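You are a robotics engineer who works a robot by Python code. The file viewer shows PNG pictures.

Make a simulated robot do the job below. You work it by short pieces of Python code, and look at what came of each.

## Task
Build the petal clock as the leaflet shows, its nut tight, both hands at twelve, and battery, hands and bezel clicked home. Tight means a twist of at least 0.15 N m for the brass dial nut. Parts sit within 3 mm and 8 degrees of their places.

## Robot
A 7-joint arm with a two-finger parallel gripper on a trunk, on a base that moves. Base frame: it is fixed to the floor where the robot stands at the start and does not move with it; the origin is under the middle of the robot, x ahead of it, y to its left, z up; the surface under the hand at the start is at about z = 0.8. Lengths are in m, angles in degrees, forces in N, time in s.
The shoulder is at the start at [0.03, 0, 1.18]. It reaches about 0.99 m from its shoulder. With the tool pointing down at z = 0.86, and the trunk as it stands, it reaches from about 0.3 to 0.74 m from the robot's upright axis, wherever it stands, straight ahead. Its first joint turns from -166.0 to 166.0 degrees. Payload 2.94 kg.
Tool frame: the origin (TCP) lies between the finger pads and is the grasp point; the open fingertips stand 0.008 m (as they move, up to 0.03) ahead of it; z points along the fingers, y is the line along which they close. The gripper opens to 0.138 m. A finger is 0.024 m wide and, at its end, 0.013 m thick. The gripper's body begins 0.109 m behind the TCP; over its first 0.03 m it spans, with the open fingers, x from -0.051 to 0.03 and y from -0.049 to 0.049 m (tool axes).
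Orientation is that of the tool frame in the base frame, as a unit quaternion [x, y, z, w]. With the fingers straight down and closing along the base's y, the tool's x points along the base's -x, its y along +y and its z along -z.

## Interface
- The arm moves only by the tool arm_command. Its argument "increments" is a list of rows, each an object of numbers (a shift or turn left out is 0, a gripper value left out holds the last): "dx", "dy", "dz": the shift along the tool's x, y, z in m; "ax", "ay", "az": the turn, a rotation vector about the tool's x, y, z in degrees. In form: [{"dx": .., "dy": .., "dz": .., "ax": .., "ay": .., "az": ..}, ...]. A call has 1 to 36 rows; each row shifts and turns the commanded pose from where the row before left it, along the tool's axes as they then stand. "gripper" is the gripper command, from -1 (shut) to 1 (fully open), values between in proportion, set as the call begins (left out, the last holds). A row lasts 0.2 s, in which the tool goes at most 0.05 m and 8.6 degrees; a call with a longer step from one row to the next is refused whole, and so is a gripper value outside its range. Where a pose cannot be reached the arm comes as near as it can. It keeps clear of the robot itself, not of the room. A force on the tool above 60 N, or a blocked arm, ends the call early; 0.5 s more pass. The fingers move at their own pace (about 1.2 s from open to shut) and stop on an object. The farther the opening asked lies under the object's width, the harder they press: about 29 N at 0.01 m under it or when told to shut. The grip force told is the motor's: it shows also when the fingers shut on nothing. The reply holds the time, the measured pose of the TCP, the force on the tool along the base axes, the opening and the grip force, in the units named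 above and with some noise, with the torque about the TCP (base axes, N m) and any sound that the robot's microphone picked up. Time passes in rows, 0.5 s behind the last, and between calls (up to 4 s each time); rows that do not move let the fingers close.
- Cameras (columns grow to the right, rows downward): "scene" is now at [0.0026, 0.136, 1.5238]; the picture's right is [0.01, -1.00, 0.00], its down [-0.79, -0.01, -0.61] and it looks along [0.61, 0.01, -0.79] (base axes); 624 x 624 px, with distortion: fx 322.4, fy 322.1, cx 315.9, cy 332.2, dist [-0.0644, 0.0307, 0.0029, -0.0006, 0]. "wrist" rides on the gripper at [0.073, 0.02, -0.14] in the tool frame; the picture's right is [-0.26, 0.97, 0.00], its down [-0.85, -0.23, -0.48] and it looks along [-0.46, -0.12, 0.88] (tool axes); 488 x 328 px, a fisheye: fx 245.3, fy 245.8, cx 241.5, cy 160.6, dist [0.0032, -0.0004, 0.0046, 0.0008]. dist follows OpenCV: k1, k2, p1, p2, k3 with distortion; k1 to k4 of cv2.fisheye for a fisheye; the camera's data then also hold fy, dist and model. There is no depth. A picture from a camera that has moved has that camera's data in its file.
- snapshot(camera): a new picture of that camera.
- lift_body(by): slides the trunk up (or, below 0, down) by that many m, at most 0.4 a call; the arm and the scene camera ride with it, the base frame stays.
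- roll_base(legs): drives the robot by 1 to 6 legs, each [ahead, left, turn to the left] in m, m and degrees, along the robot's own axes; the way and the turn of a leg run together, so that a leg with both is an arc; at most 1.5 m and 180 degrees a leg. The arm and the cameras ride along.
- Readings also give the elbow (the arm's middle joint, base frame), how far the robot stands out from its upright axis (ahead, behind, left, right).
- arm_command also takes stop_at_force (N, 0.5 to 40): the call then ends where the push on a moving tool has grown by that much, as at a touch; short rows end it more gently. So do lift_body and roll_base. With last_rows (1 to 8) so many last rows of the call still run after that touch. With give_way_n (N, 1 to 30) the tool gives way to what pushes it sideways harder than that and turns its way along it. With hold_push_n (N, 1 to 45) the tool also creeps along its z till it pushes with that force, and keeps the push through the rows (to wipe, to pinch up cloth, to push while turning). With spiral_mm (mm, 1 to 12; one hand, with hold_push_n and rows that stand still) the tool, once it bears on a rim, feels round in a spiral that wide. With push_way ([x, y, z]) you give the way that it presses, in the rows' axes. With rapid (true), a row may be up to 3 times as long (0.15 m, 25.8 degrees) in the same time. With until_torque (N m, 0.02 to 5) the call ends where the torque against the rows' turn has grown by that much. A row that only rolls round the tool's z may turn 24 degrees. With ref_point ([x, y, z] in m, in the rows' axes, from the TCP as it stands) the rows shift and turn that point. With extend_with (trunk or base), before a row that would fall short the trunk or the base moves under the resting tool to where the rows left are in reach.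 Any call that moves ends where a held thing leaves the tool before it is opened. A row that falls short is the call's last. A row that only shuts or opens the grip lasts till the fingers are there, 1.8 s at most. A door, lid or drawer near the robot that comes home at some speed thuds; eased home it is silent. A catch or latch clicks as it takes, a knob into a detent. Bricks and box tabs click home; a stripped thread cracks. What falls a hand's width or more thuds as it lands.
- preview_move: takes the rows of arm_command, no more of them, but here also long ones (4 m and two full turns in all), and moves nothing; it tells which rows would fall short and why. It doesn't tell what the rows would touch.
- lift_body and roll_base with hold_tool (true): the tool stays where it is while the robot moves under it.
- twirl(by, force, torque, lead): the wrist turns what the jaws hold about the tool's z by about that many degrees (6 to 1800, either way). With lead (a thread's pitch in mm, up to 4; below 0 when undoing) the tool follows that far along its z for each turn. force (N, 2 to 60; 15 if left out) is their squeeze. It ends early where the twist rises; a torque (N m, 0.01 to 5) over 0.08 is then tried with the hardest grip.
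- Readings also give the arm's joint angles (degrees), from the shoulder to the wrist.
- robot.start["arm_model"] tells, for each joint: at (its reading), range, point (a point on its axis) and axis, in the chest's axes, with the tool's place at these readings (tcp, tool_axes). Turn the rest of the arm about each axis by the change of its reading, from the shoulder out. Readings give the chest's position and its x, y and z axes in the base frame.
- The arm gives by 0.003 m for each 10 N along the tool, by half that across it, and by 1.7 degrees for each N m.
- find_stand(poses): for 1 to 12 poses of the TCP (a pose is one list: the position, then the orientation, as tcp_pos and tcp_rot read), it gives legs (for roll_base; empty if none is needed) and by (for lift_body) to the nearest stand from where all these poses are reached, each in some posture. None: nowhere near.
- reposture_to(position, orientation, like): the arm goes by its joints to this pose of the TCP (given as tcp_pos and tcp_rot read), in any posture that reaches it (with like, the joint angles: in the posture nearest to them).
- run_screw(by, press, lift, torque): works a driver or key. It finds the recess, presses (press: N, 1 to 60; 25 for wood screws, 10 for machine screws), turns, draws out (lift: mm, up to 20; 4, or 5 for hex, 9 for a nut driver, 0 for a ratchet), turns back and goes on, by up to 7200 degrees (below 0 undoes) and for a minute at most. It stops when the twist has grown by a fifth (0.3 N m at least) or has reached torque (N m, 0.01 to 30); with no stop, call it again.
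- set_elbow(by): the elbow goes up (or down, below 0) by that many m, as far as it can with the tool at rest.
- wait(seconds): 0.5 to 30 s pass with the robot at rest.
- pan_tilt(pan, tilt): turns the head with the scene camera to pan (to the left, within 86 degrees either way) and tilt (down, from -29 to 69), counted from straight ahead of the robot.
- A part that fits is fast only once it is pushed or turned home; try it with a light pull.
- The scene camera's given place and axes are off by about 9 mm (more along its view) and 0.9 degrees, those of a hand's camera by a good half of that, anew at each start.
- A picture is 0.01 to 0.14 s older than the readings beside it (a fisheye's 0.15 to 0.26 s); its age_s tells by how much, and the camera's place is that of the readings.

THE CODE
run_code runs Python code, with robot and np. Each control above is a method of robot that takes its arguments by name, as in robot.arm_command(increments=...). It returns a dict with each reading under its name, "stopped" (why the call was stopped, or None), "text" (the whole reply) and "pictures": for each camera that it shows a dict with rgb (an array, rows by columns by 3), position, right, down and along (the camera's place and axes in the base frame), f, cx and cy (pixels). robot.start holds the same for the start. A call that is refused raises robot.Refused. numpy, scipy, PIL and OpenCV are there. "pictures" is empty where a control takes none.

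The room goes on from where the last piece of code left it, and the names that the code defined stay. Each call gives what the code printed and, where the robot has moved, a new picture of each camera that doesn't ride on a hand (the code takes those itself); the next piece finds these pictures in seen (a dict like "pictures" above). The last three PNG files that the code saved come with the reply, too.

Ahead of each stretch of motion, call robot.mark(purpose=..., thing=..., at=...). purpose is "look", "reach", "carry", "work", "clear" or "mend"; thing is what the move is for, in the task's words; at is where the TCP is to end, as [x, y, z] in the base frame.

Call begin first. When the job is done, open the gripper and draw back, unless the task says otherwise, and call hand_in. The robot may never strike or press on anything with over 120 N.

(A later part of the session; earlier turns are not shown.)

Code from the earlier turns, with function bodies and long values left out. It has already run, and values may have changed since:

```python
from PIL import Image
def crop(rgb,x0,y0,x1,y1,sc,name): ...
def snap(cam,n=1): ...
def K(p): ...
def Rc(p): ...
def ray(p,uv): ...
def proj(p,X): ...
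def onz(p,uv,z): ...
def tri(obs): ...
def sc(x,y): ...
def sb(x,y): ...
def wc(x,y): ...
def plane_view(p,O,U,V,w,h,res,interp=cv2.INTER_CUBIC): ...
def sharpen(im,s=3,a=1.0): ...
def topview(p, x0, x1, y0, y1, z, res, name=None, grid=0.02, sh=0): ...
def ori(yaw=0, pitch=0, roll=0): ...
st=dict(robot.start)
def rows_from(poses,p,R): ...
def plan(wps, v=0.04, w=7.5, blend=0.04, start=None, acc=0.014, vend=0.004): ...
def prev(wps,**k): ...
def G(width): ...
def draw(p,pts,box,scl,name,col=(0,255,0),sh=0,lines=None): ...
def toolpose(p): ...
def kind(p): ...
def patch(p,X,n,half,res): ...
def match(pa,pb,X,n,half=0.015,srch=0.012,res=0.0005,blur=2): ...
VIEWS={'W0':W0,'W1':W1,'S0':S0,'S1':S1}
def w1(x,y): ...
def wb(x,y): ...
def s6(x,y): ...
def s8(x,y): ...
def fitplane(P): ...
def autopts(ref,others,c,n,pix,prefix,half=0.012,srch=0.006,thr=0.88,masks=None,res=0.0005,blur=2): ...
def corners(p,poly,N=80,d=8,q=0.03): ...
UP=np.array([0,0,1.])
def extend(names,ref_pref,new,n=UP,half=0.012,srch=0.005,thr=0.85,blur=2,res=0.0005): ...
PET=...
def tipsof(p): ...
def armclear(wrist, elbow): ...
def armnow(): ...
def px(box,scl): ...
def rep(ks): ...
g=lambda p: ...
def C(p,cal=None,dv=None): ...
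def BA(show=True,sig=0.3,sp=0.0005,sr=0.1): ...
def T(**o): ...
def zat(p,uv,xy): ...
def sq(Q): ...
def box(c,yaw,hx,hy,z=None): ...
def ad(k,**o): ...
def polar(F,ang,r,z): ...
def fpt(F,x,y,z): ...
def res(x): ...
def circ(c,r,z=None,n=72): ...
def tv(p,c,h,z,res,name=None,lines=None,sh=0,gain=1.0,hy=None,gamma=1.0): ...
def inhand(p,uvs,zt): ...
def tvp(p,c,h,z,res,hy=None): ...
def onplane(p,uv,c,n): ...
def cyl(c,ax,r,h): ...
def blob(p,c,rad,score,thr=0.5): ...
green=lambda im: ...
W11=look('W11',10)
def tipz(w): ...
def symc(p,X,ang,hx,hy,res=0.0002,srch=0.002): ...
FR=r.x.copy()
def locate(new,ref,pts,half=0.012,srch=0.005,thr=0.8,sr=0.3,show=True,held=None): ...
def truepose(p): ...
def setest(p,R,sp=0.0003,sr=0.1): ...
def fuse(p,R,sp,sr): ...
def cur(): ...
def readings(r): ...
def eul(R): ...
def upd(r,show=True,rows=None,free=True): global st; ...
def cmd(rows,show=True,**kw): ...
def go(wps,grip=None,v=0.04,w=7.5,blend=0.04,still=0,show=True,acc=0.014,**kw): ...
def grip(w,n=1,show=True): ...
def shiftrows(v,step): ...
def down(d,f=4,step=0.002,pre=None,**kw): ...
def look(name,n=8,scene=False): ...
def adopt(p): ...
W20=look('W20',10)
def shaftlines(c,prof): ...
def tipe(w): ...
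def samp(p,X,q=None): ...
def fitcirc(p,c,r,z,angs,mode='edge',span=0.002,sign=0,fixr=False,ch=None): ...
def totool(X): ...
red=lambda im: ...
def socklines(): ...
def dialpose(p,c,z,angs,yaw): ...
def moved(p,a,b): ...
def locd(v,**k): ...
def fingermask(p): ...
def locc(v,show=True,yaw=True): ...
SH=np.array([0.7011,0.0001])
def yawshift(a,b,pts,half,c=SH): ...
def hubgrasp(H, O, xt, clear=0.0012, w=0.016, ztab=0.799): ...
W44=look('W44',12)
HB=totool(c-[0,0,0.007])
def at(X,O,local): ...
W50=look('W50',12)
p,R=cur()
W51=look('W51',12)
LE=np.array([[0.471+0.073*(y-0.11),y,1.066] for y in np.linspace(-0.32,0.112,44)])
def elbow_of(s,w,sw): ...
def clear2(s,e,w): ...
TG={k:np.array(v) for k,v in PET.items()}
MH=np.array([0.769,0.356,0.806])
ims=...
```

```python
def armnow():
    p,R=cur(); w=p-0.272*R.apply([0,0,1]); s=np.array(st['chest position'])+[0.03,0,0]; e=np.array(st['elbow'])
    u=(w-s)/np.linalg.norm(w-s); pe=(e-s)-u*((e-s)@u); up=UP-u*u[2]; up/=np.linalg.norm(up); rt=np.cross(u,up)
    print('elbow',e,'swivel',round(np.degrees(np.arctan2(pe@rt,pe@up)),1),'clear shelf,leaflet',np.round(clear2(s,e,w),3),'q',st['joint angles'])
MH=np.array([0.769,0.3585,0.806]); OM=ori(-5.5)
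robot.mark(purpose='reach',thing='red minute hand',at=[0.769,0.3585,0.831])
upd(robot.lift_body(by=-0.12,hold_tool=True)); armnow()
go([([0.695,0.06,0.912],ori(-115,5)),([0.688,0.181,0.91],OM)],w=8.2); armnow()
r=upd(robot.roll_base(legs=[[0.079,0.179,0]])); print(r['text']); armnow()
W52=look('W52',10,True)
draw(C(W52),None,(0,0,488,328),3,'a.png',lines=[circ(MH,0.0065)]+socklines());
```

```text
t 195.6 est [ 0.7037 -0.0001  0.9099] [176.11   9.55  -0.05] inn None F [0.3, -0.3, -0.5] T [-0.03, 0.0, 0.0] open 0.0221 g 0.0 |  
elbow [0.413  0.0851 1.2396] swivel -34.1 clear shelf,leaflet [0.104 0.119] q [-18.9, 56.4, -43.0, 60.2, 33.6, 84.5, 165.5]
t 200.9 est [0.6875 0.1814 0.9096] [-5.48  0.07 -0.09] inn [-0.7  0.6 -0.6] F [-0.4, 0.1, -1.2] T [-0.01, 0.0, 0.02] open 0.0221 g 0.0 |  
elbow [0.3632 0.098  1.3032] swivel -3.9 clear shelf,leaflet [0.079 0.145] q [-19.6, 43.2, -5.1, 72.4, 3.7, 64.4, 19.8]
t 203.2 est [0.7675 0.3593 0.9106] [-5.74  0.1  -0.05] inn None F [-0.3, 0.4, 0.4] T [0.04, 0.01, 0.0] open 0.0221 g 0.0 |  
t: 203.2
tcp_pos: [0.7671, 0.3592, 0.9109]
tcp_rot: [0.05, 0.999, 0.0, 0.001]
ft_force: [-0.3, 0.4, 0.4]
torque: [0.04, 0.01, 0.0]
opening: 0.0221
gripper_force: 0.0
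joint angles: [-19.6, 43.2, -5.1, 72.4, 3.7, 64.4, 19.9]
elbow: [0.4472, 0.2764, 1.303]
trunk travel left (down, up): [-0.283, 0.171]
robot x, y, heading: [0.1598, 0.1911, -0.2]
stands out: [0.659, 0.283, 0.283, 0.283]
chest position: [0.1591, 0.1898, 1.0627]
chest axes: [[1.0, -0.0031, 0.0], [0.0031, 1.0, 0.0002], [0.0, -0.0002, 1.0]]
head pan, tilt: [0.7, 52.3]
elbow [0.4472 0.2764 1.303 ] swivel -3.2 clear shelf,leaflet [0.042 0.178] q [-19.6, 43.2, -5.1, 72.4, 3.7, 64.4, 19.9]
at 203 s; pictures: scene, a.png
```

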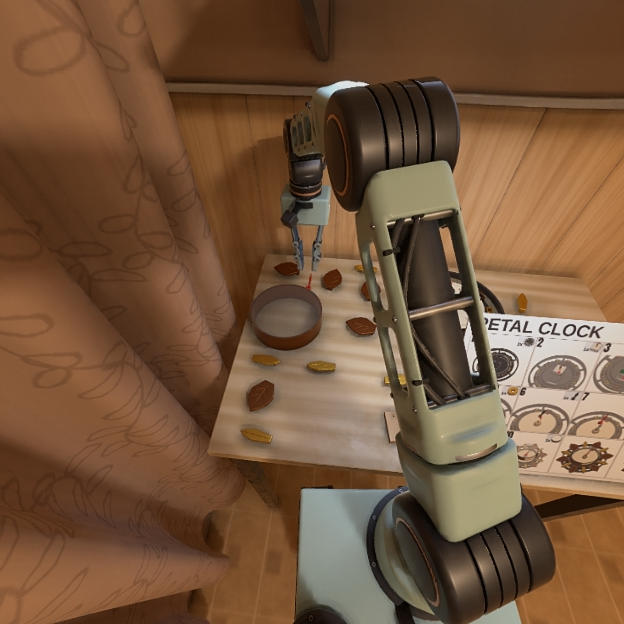

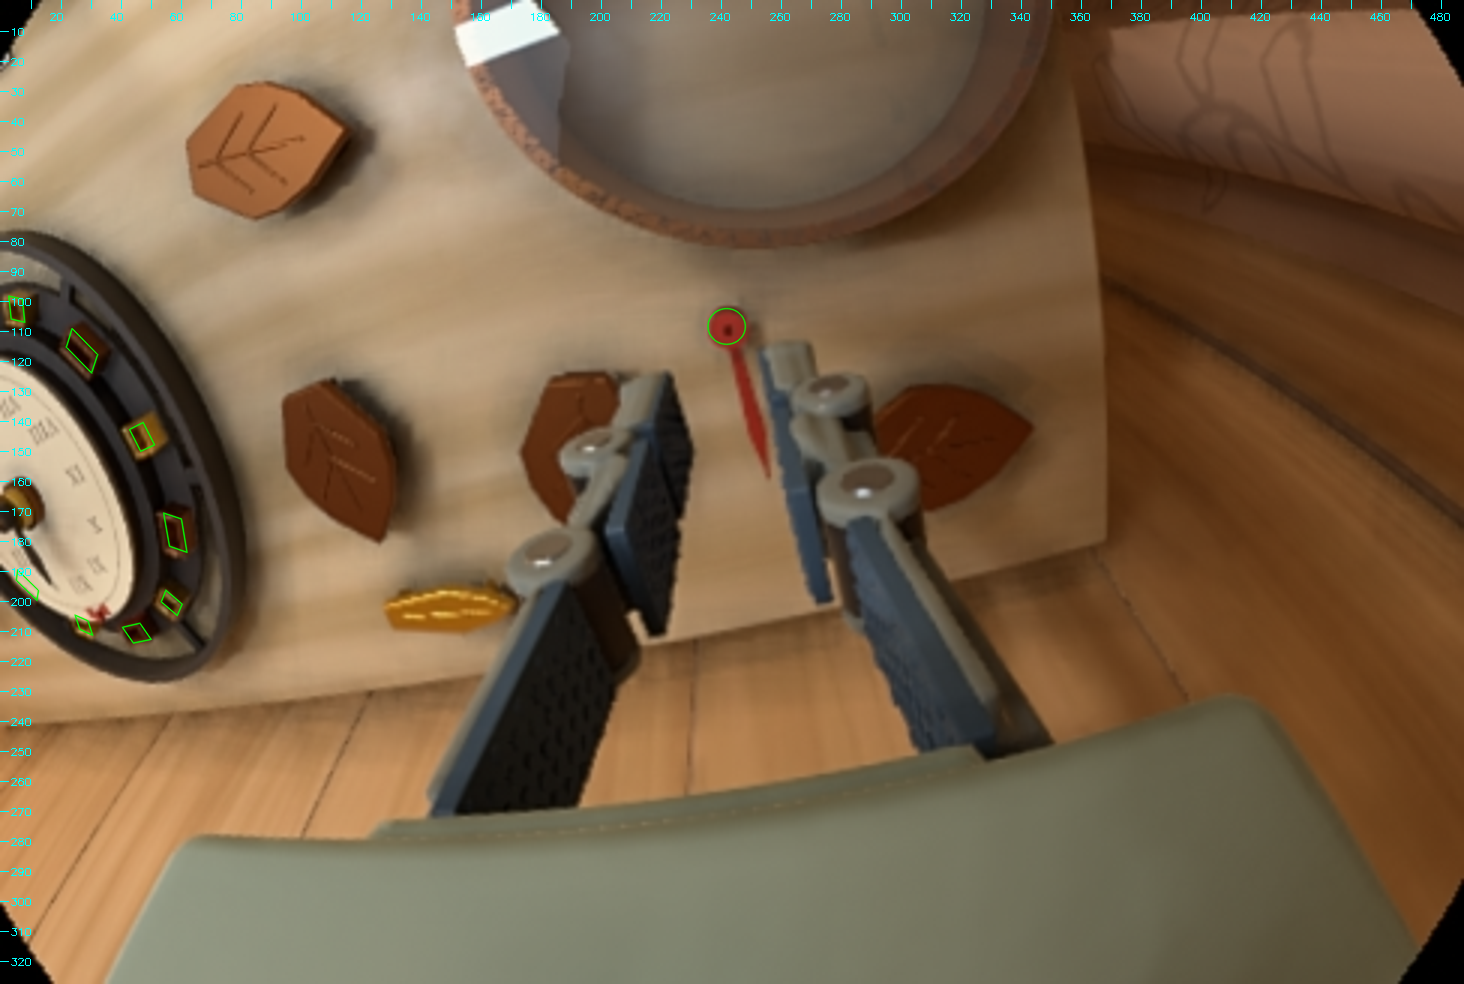

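```python
go([([0.7687,0.3587,0.88],OM),([0.7687,0.3587,0.851],None)],v=0.02,still=2); armnow()
W53=look('W53',12)
redc=lambda v:v[:,1]
c,r,e=fitcirc(W53,MH,0.0065,0.806,np.r_[np.arange(25,91,8),np.arange(-90,-24,8)],'edge',sign=1,ch=redc); print(c,r,e)
tv(W53,MH+[0.025,0,0],0.045,0.806,0.00008,'a.png',sh=8,hy=0.025,lines=[circ(c,0.0065),circ(c,0.0015),circ(c,0.0065,0.799)]);
draw(C(W53),None,(0,0,488,328),3,'b.png');
```

```text
t 204.6 est [0.7692 0.3597 0.8499] [-5.64  0.05 -0.02] inn [ 0.8  1.6 -1.8] F [0.06, 0.04, 0.27] T [-0.01, 0.0, 0.01] open 0.0221 g 0.1 |  
elbow [0.4633 0.2832 1.281 ] swivel -3.7 clear shelf,leaflet [0.05  0.168] q [-19.4, 47.7, -4.8, 74.9, 4.0, 57.6, 19.6]
[0.7715 0.3589 0.806 ] 0.00641576611043839 0.11981800989826347
at 205 s; pictures: scene, a.png, b.png
```

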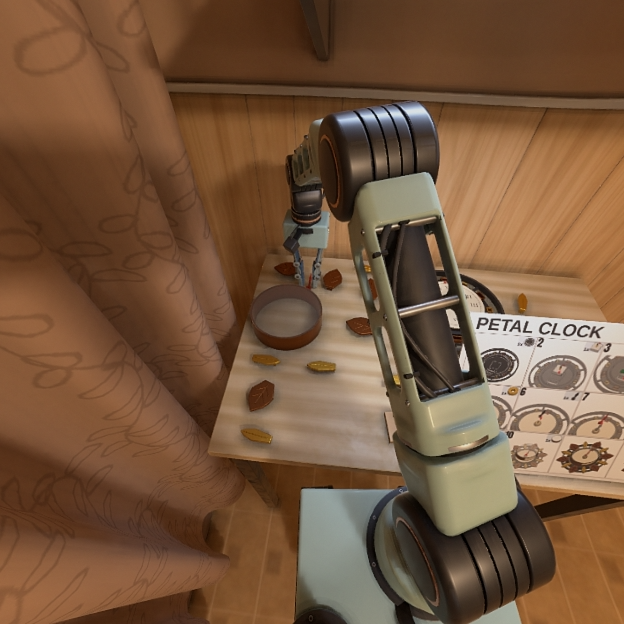

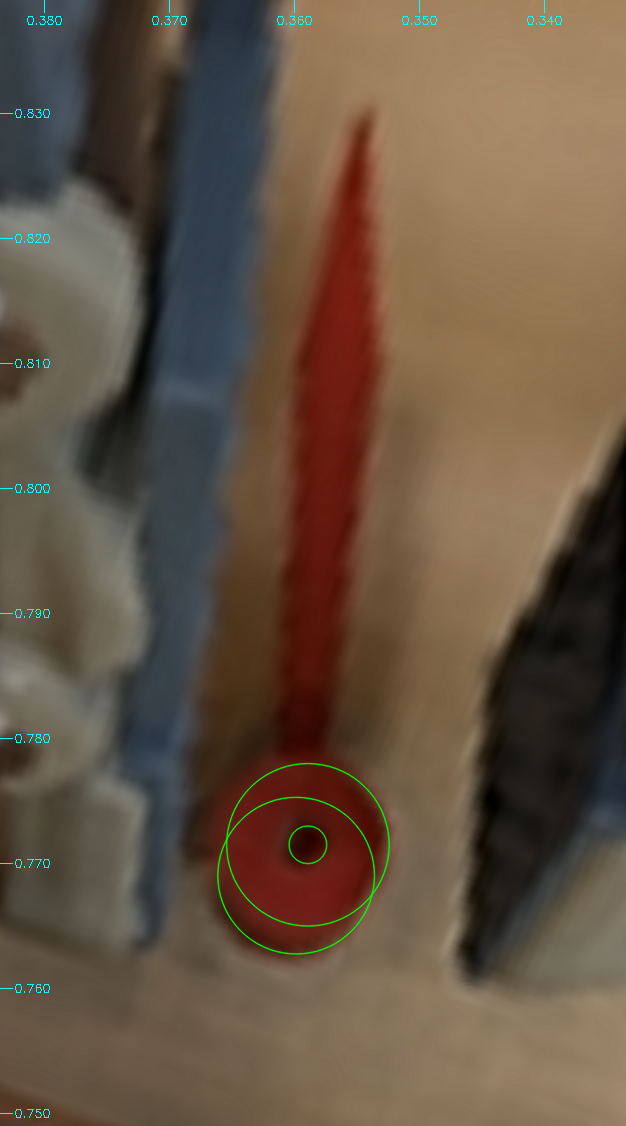

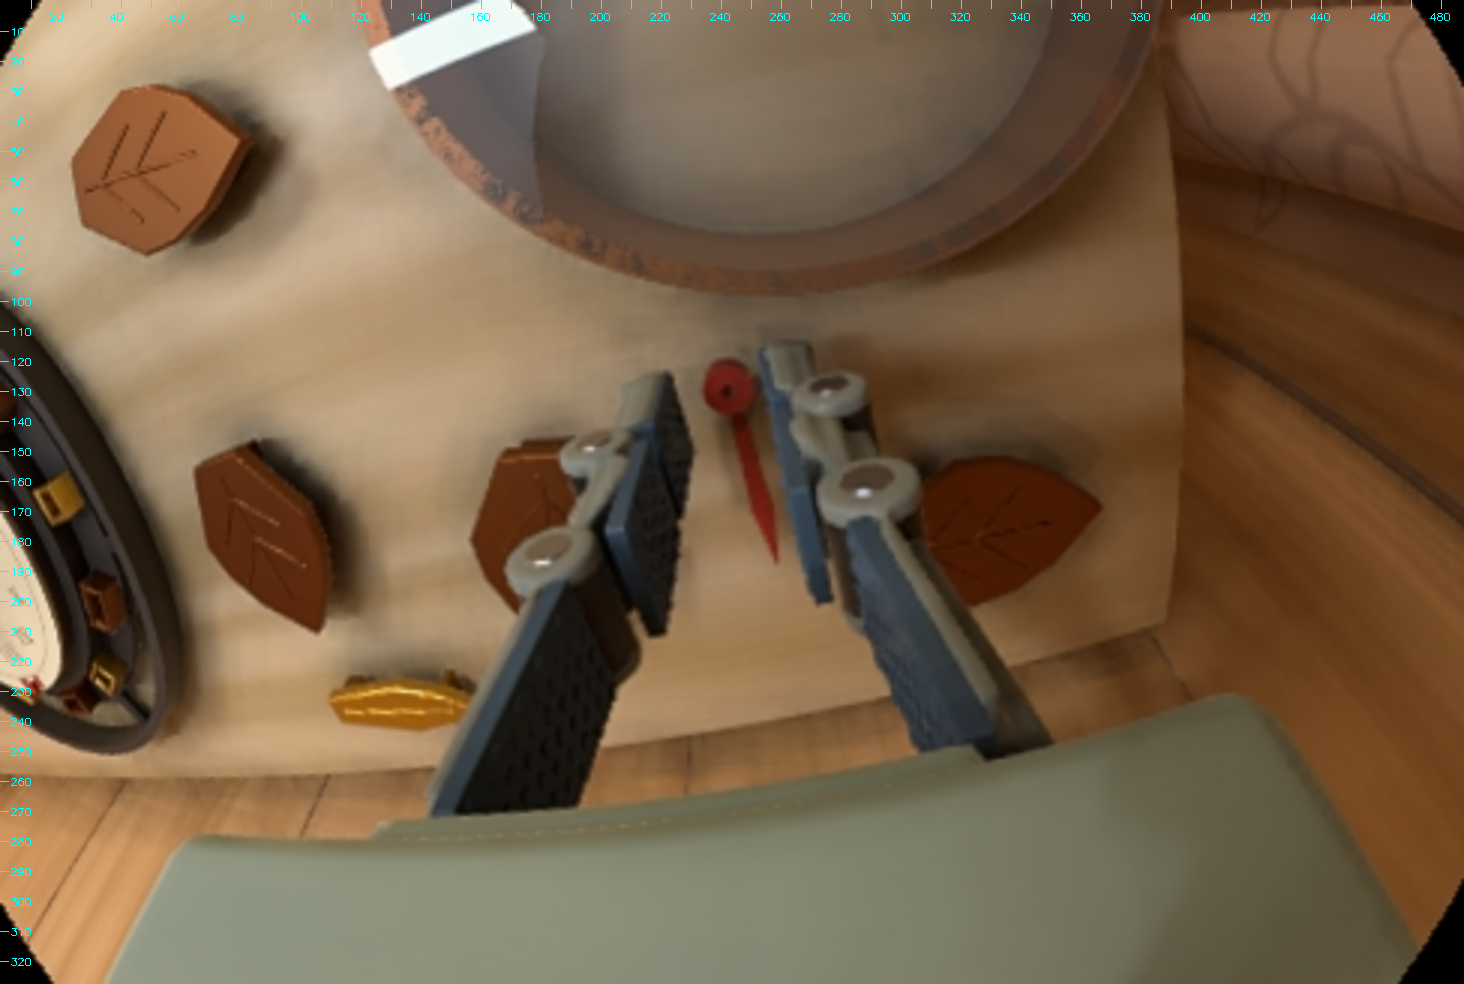

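```python
OM=ori(-5.7)
go([([0.771,0.3592,0.841],OM),([0.771,0.3592,0.832],None)],v=0.005,acc=0.01,still=1,stop_at_force=2.5)
W54=look('W54',8)
AN=np.r_[np.arange(25,71,8),np.arange(-70,-24,8)]
c,r,e=fitcirc(W54,[0.771,0.359],0.0067,0.807,AN,'edge',sign=1,ch=redc,fixr=True); print(c,r,e,totool(c))
if abs(totool(c)[1])<0.002 and e<0.3:
    r=grip(0.001); W55=look('W55',12)
    draw(C(W55),tipsof(W55),(220,110,275,210),12,'a.png',sh=0.4);
else: draw(C(W54),tipsof(W54),(0,0,488,328),3,'a.png');
```

```text
t 205.8 est [0.7711 0.3592 0.8319] [-5.72  0.03 -0.02] inn [ 0.2  0.  -0.2] F [-0.1, 0.4, -0.2] T [-0.02, -0.02, -0.02] open 0.0221 g 0.1 |  
[0.7729 0.3612 0.807 ] 0.006700017889897381 0.31945594726806925 [-0.0016  0.0022  0.0249]
at 206 s; pictures: scene, a.png
```

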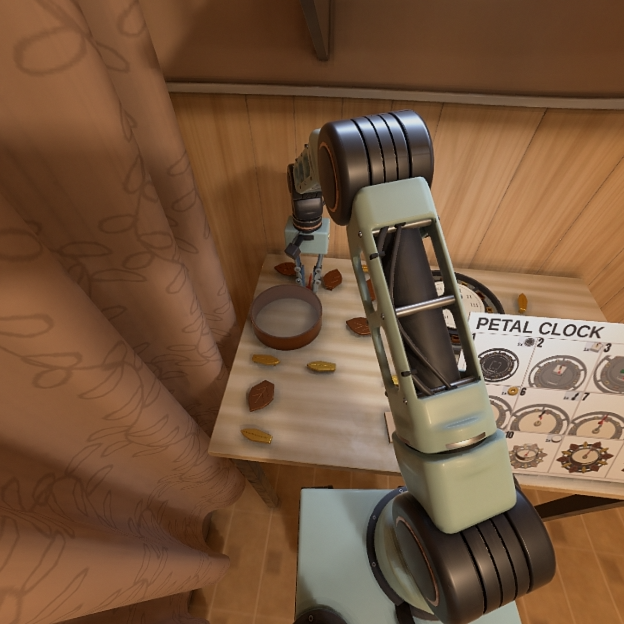

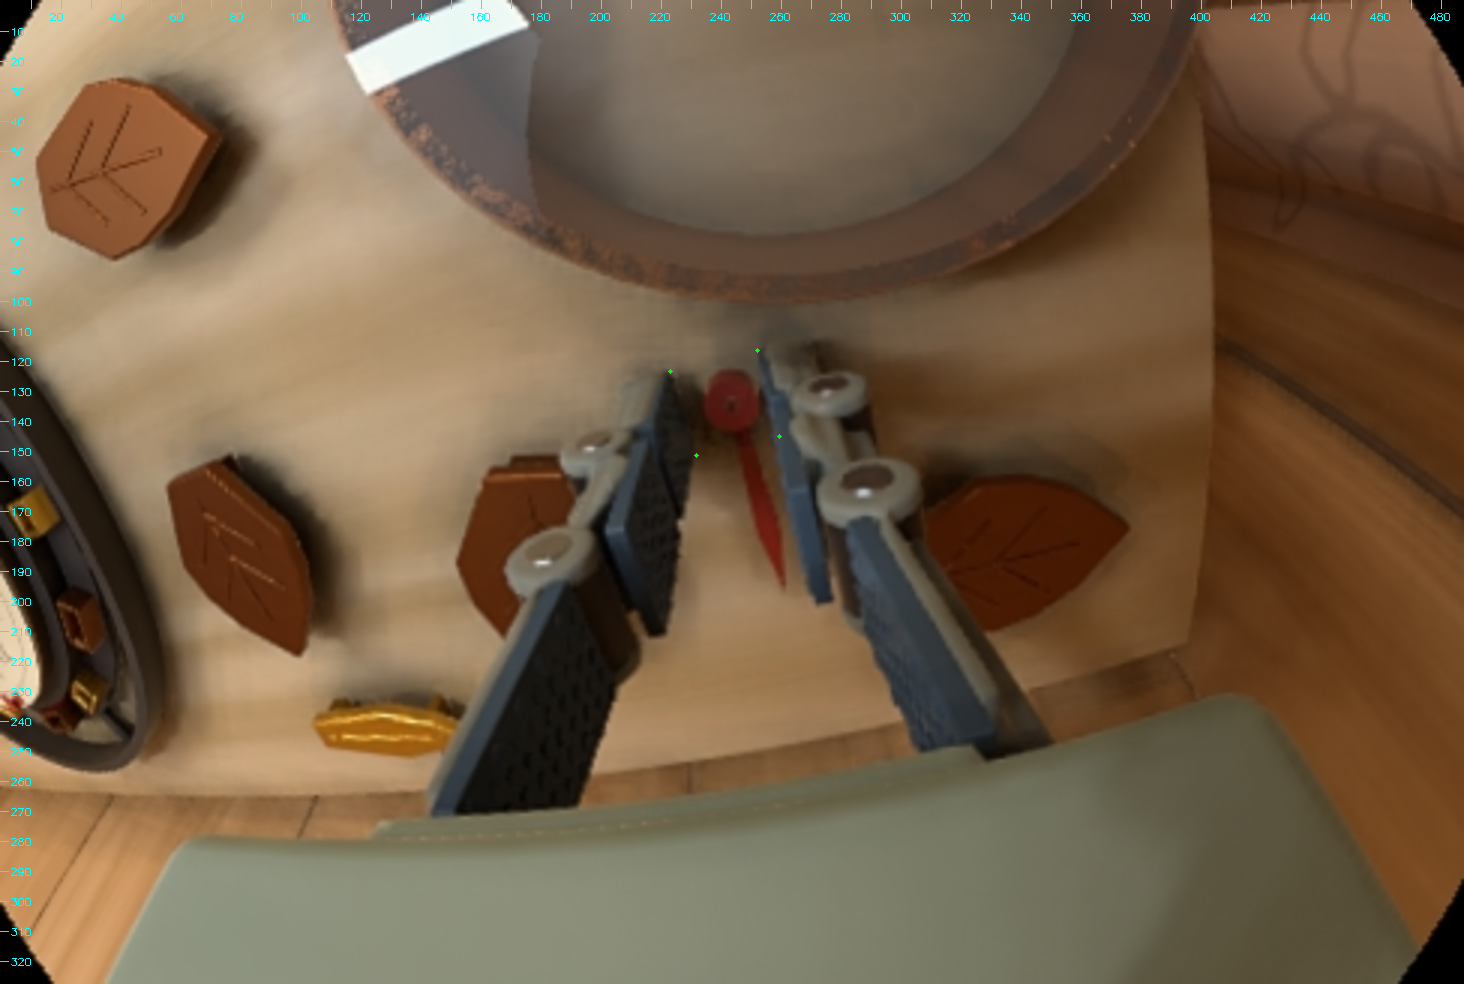

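```python
r=grip(0.001); W55=look('W55',16)
t,R=cur()
tv(W55,t+[0.025,0,0],0.045,0.807,0.00008,'a.png',sh=8,hy=0.025,gamma=0.7,lines=[circ(t,0.0067,0.807),circ(t,0.0015,0.807),circ(t,0.0067,0.799)]);
draw(C(W55),None,(225,115,258,150),30,'b.png',sh=0.4);
```

```text
t 206.6 est [0.7711 0.3592 0.8319] [-5.72  0.03 -0.02] inn [-0.1  0.  -0.1] F [-0.13, 0.17, 0.02] T [0.03, -0.02, 0.06] open 0.014 g 28.4 |
at 207 s; pictures: scene, a.png, b.png
```

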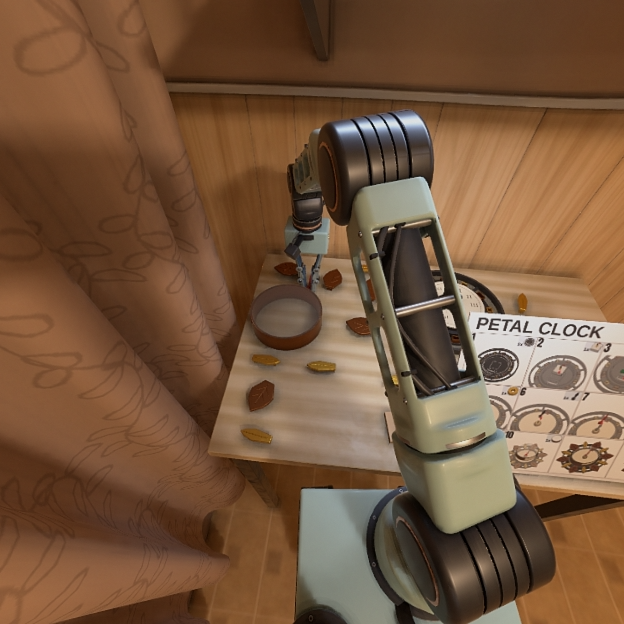

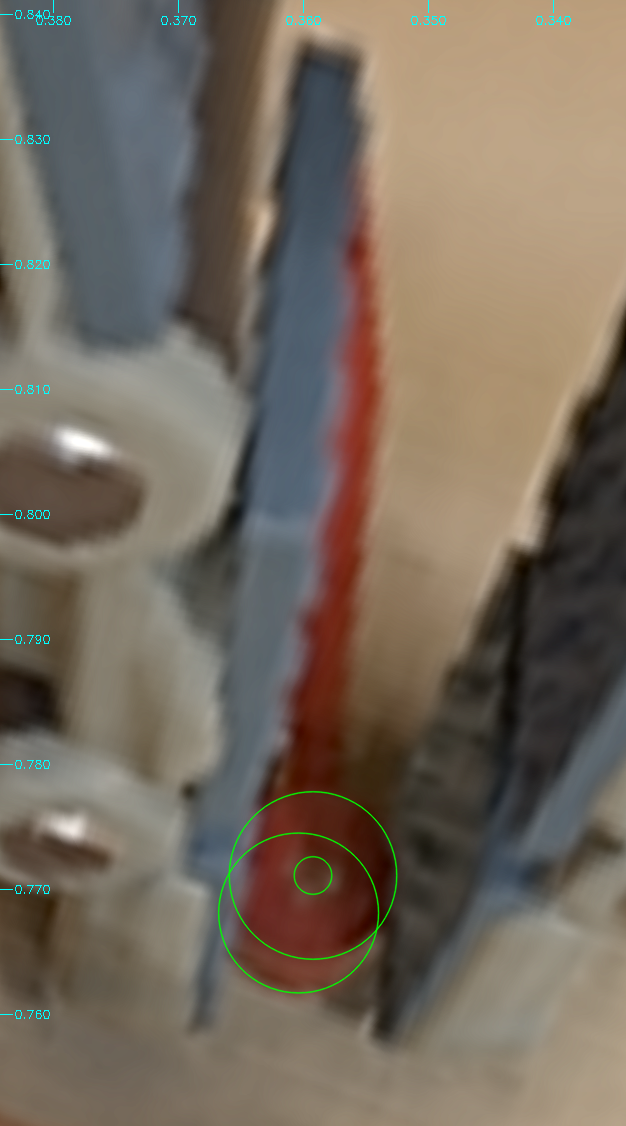

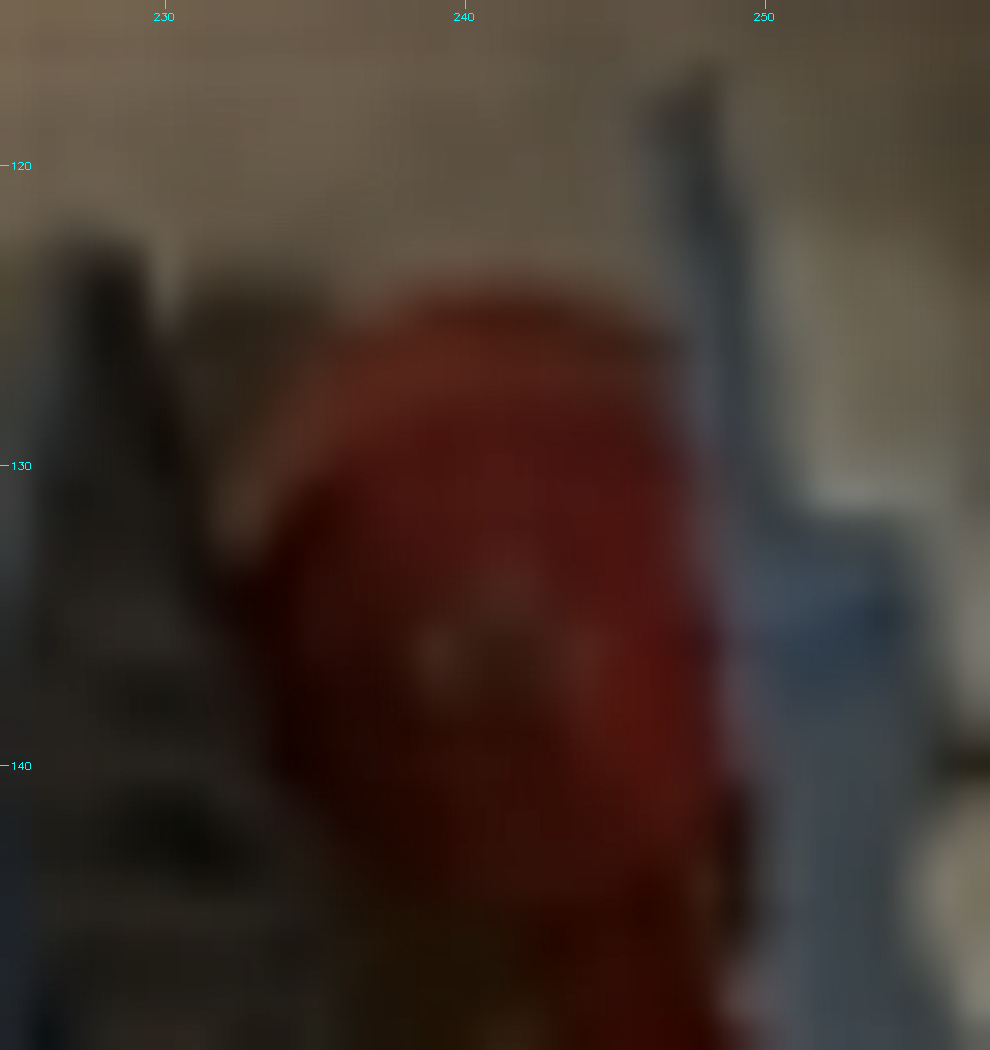

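```python
robot.mark(purpose='carry',thing='red minute hand',at=[*SH,0.886])
OP=ori(-6.8); HT=np.array([0,0.0001,0.0249]); HB=np.array([0,0.0001,0.0329])
p,R=cur()
go([([p[0],p[1]-0.005,0.895],None),([*SH,0.91],OP),(at([*SH,0.866],OP,HB),OP)],still=2); armnow()
W56=look('W56',16); locc('W56'); adopt(W56); print('hub bottom',cur()[0]+cur()[1].apply(HB))
t,R=cur()
draw(C(W56),None,(0,0,488,328),3,'a.png',lines=socklines());
draw(C(W56),None,(222,105,262,150),24,'b.png',sh=0.4,lines=[circ(t+R.apply(HT),0.0067),circ(t+R.apply(HT),0.0015),circ(SH,0.0067,0.8525),circ(SH,0.011,0.8445)]);
```

```text
t 210.1 est [0.7015 0.0001 0.8994] [-6.72 -0.   -0.07] inn [0.7 0.2 0.7] F [0.19, -0.33, -0.09] T [0.0, -0.01, -0.01] open 0.014 g 28.6 |  
elbow [0.4177 0.1265 1.3358] swivel -5.1 clear shelf,leaflet [0.037 0.167] q [14.7, 35.5, -7.9, 88.3, 5.3, 56.4, -17.5]
locc W56 81 res 0.056 shift mm [1.73 0.69 0.5 ] dyaw 0 -> [0.7033 0.0008 0.8999] [-6.72 -0.   -0.07]
hub bottom [0.7033 0.0009 0.867 ]
at 210 s; pictures: scene, a.png, b.png
```

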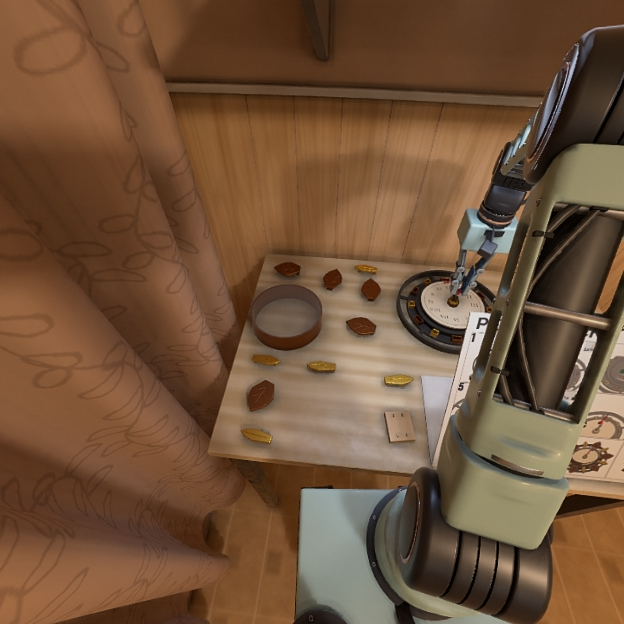

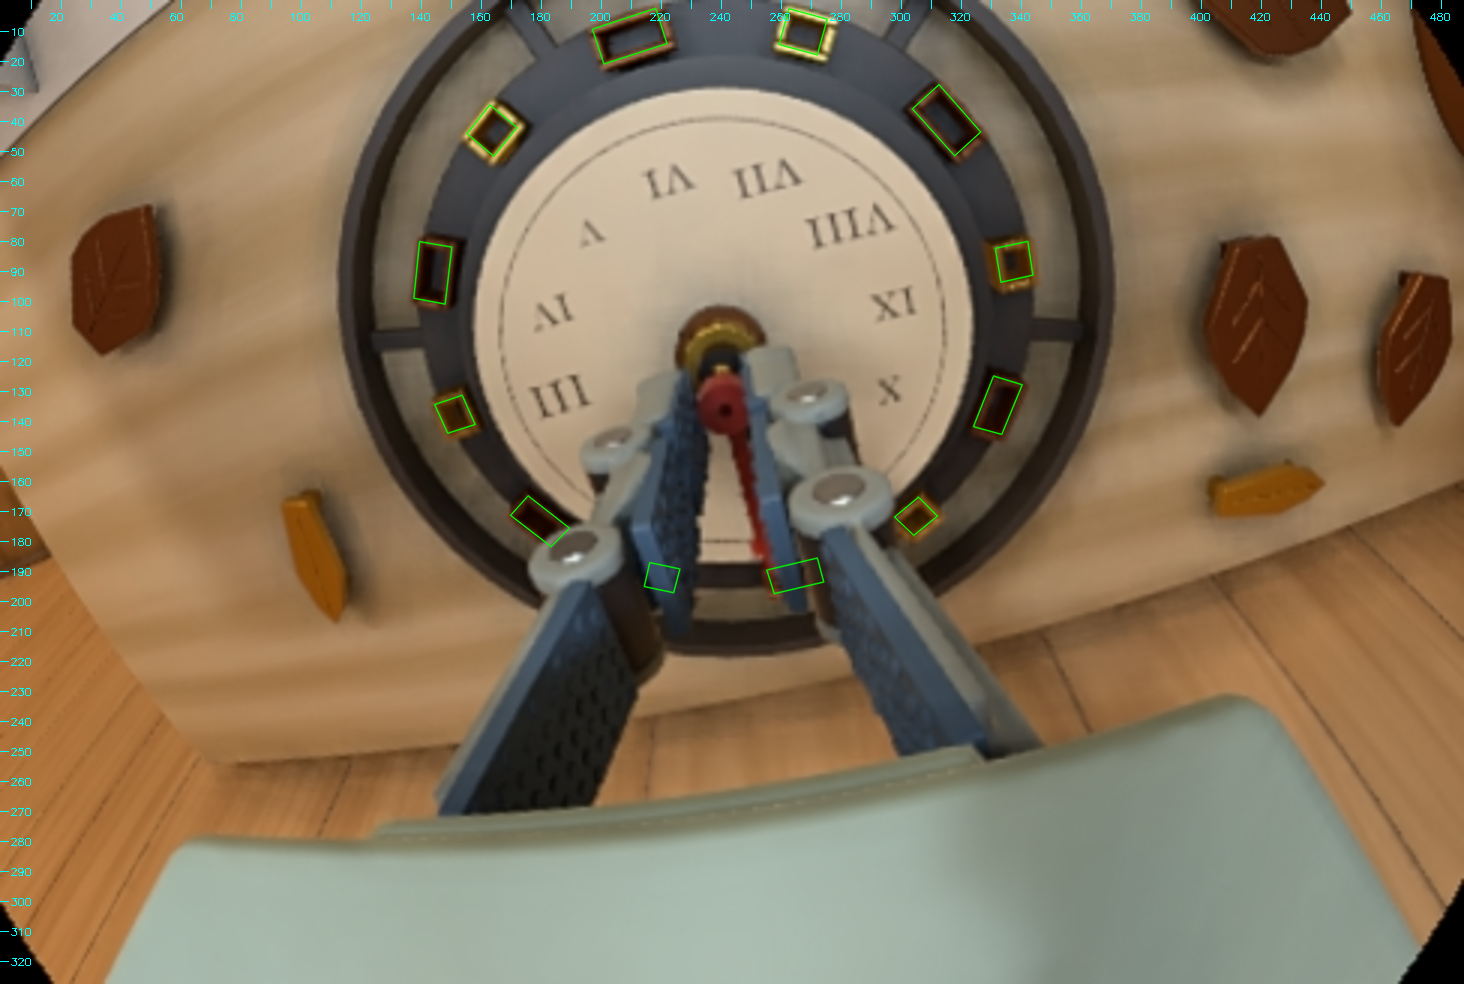

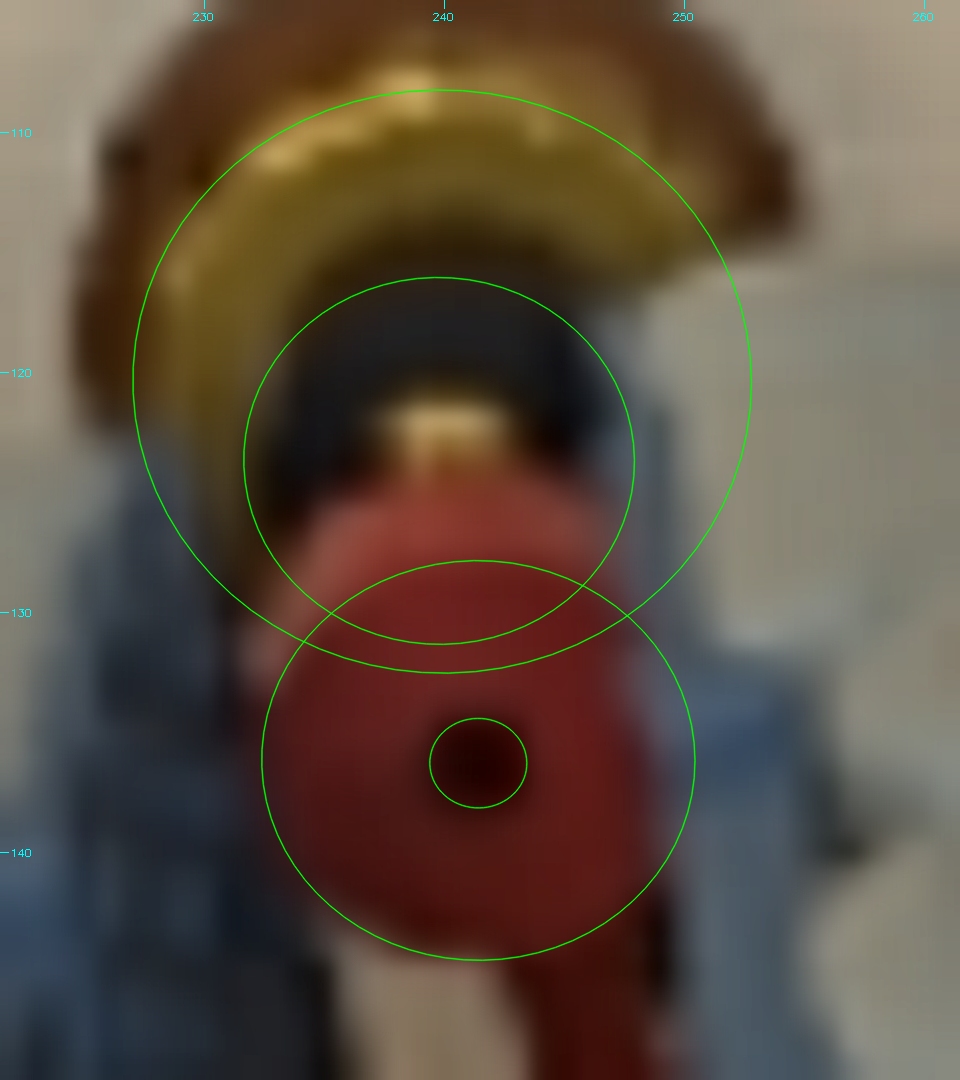

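```python
SH=np.array([0.7011,0.0002]); R=cur()[1]
go([(at([*SH,0.864],R,HB),R),(at([*SH,0.8605],R,HB),None)],v=0.003,acc=0.01,still=2,stop_at_force=2)
W57=look('W57',16); locc('W57'); adopt(W57); hb=cur()[0]+cur()[1].apply(HB); print('hub bottom',hb)
t,R=cur()
draw(C(W57),None,(222,105,262,150),24,'b.png',sh=0.4,lines=[circ(t+R.apply(HT),0.0015),circ(SH,0.0067,0.8525),circ(SH,0.011,0.8445)]);
```

```text
t 211.3 est [0.7007 0.0002 0.8931] [-6.71  0.   -0.1 ] inn [-1.9  0.  -1.4] F [0.17, -0.24, -0.31] T [-0.03, 0.0, -0.01] open 0.014 g 29.4 |  
locc W57 81 res 0.061 shift mm [-0.29  0.16 -1.05] dyaw 0 -> [0.7004 0.0003 0.892 ] [-6.71  0.   -0.1 ]
hub bottom [0.7004 0.0004 0.8591]
at 211 s; pictures: scene, b.png
```

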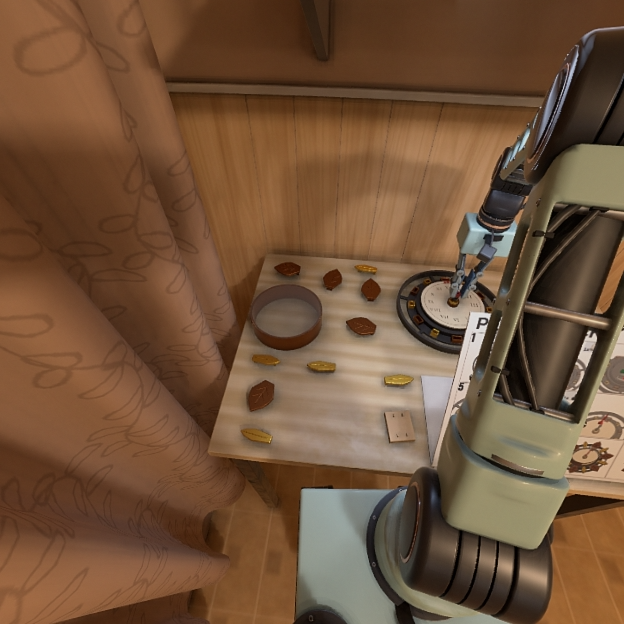

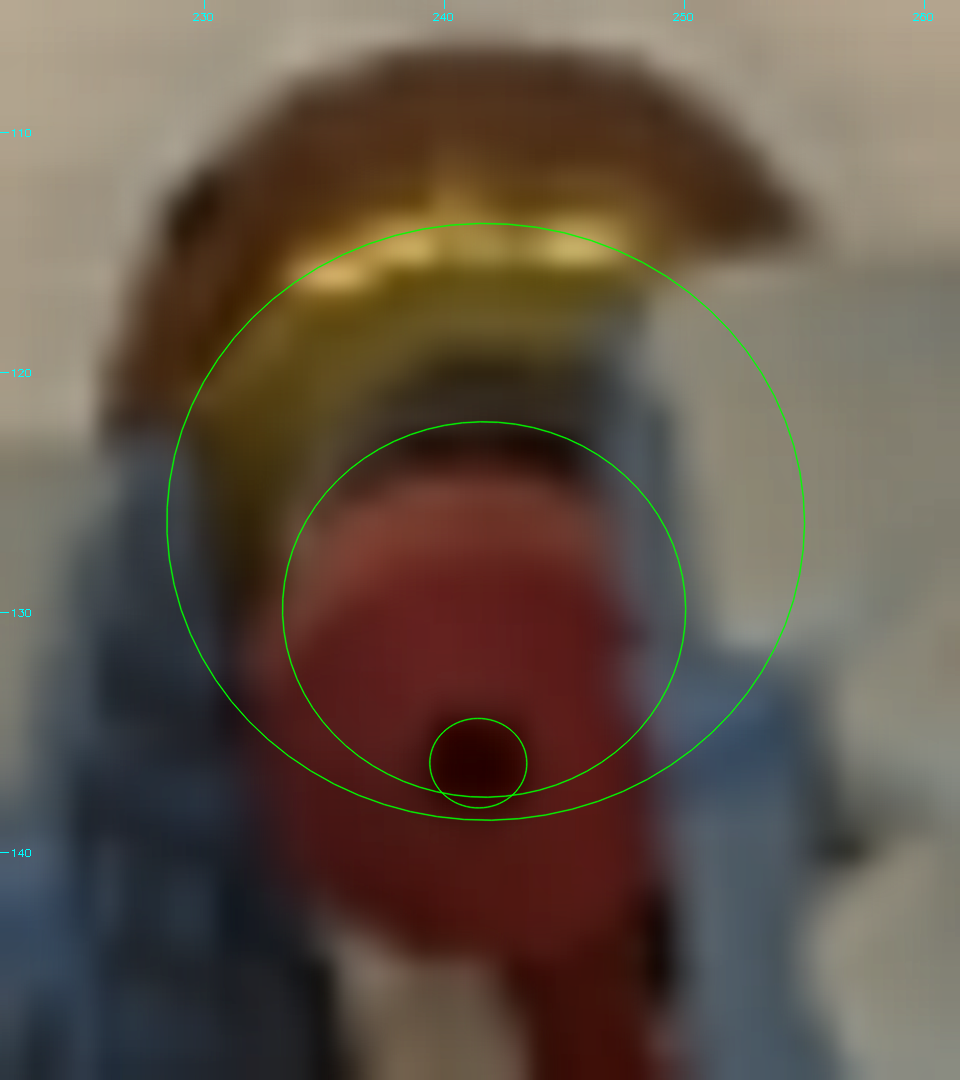

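```python
robot.mark(purpose='work',thing='red minute hand',at=[*SH,0.886])
r=cmd(shiftrows([0.0006,-0.0001,0],0.002)+shiftrows([0,0,-0.009],0.001),stop_at_force=5)
W58=look('W58',16); locc('W58'); adopt(W58); hb=cur()[0]+cur()[1].apply(HB); print('hub bottom',hb)
t,R=cur()
draw(C(W58),None,(222,105,262,150),24,'b.png',sh=0.4,lines=[circ(t+R.apply(HT),0.0015),circ(SH,0.0067,0.8525),circ(SH,0.011,0.8445)]);
```

```text
t 213.9 est [ 0.701  -0.0005  0.8874] [-6.58  0.03  0.2 ] inn None F [-0.6, 2.9, 0.4] T [0.12, 0.0, 0.01] open 0.014 g 28.7 | stopped in row 10: the force on the tool changed by as much  {'heard': 'snap', 'stopped in row 10': "the force on the tool changed by as much as was asked; the commanded pose now lies on the row's line, as far along as the tool got"}
locc W58 80 res 0.084 shift mm [ 0.16  0.89 -0.51] dyaw 0 -> [0.7011 0.0004 0.8869] [-6.58  0.03  0.2 ]
hub bottom [0.7012 0.0006 0.854 ]
at 214 s; pictures: scene, b.png
```

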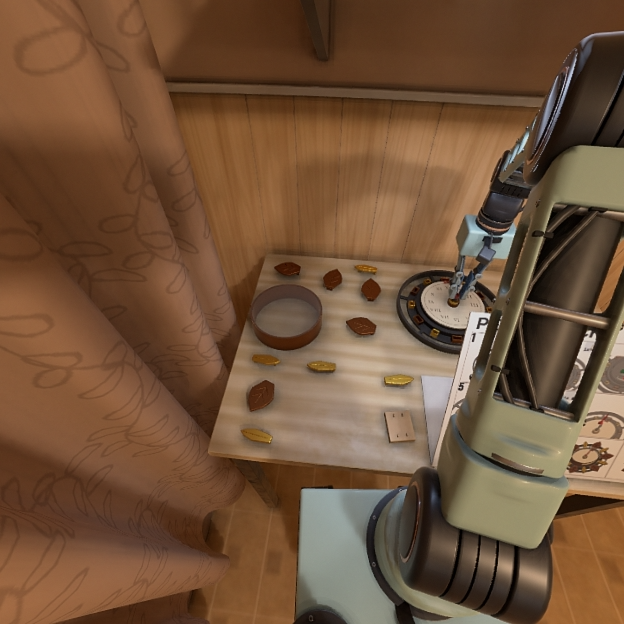

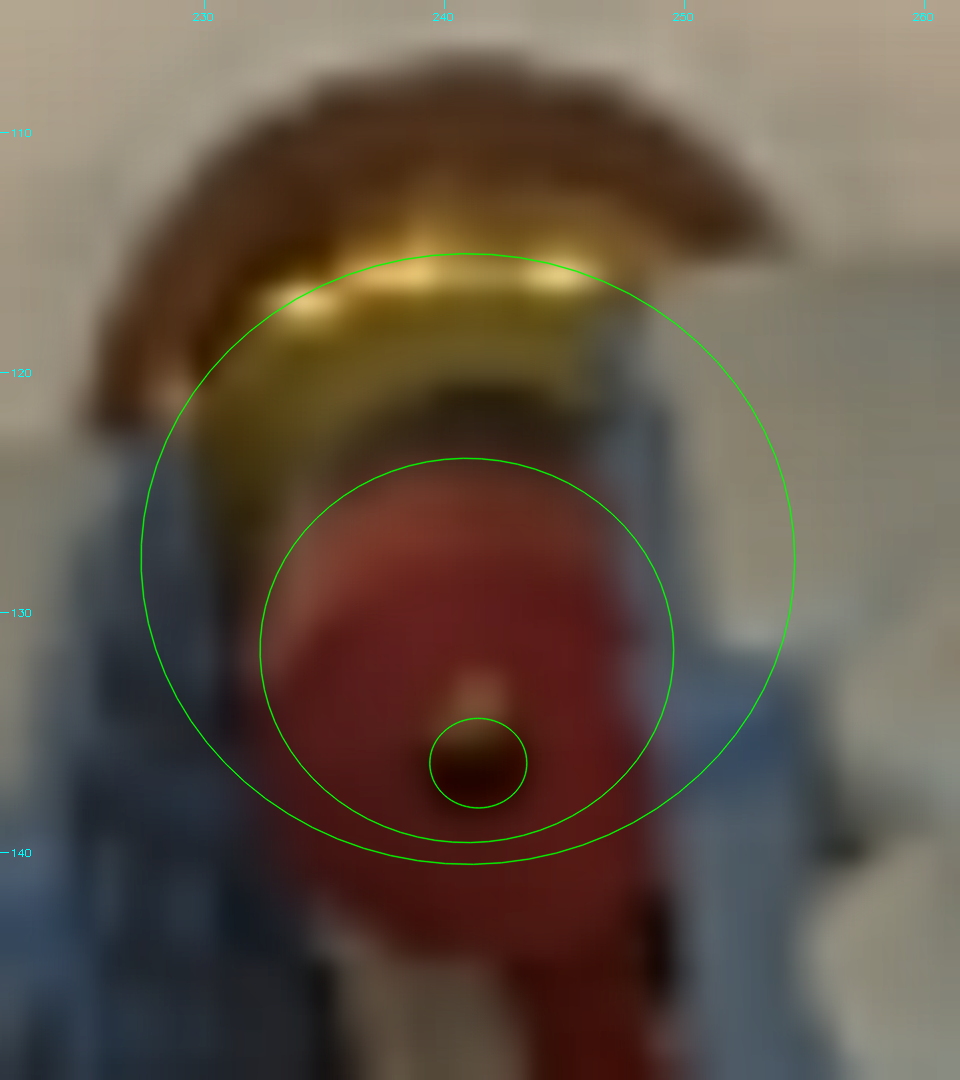

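```python
r=cmd(shiftrows([0,0.0003,0.0013],0.001)+[dict(dx=0)]*3)
W59=look('W59',12); locc('W59'); hb=truepose(W59)[0]+truepose(W59)[1].apply(HB); print('hub bottom',hb)
Image.fromarray(np.hstack([draw(C(VIEWS[v]),None,(222,105,262,150),18,None,sh=0.4) for v in ['W58','W59']])).save('b.png')
if r['mean force'][2]<-0.7:
    setest(*readings(st),0.0006,0.14)
    robot.mark(purpose='clear',thing='red minute hand',at=[0.70,0.0,0.915])
    grip(0.024); p,R=cur(); go([(p+[0,0,0.025],None)],v=0.02,still=2)
    W60=look('W60',12); locc('W60'); adopt(W60)
    tv(W60,SH+[0.03,0],0.06,0.854,0.00012,'a.png',sh=6,lines=[[np.r_[SH,0.854],polar([*SH,FR[2]],0,0.07,0.854)],circ(SH,0.007,0.861)]);
```

```text
t 215.0 est [0.7011 0.0004 0.8881] [-6.57  0.03  0.2 ] inn [-0.2 -1.5 -0.4] F [0.01, 2.78, -1.64] T [0.16, 0.01, 0.08] open 0.014 g 29.3 |  
locc W59 80 res 0.078 shift mm [ 0.07 -0.19 -1.19] dyaw 0 -> [0.7011 0.0002 0.8869] [-6.57  0.03  0.2 ]
hub bottom [0.7012 0.0005 0.854 ]
t 215.7 est [ 0.7009 -0.0008  0.8877] [-6.56  0.01  0.22] inn [-0.4 -1.   0. ] F [-0.32, 1.07, -0.43] T [-0.01, -0.01, 0.0] open 0.0241 g 0.0 |  
t 216.7 est [ 0.7002 -0.0009  0.9128] [-6.58  0.    0.19] inn [-1.3 -0.3  0.1] F [-0.33, 0.44, 0.22] T [-0.01, 0.02, 0.03] open 0.0241 g 0.1 |  
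locc W60 82 res 0.095 shift mm [ 1.01  0.45 -0.15] dyaw 0 -> [ 0.7012 -0.0005  0.9127] [-6.58  0.    0.19]
at 217 s; pictures: scene, b.png, a.png
```

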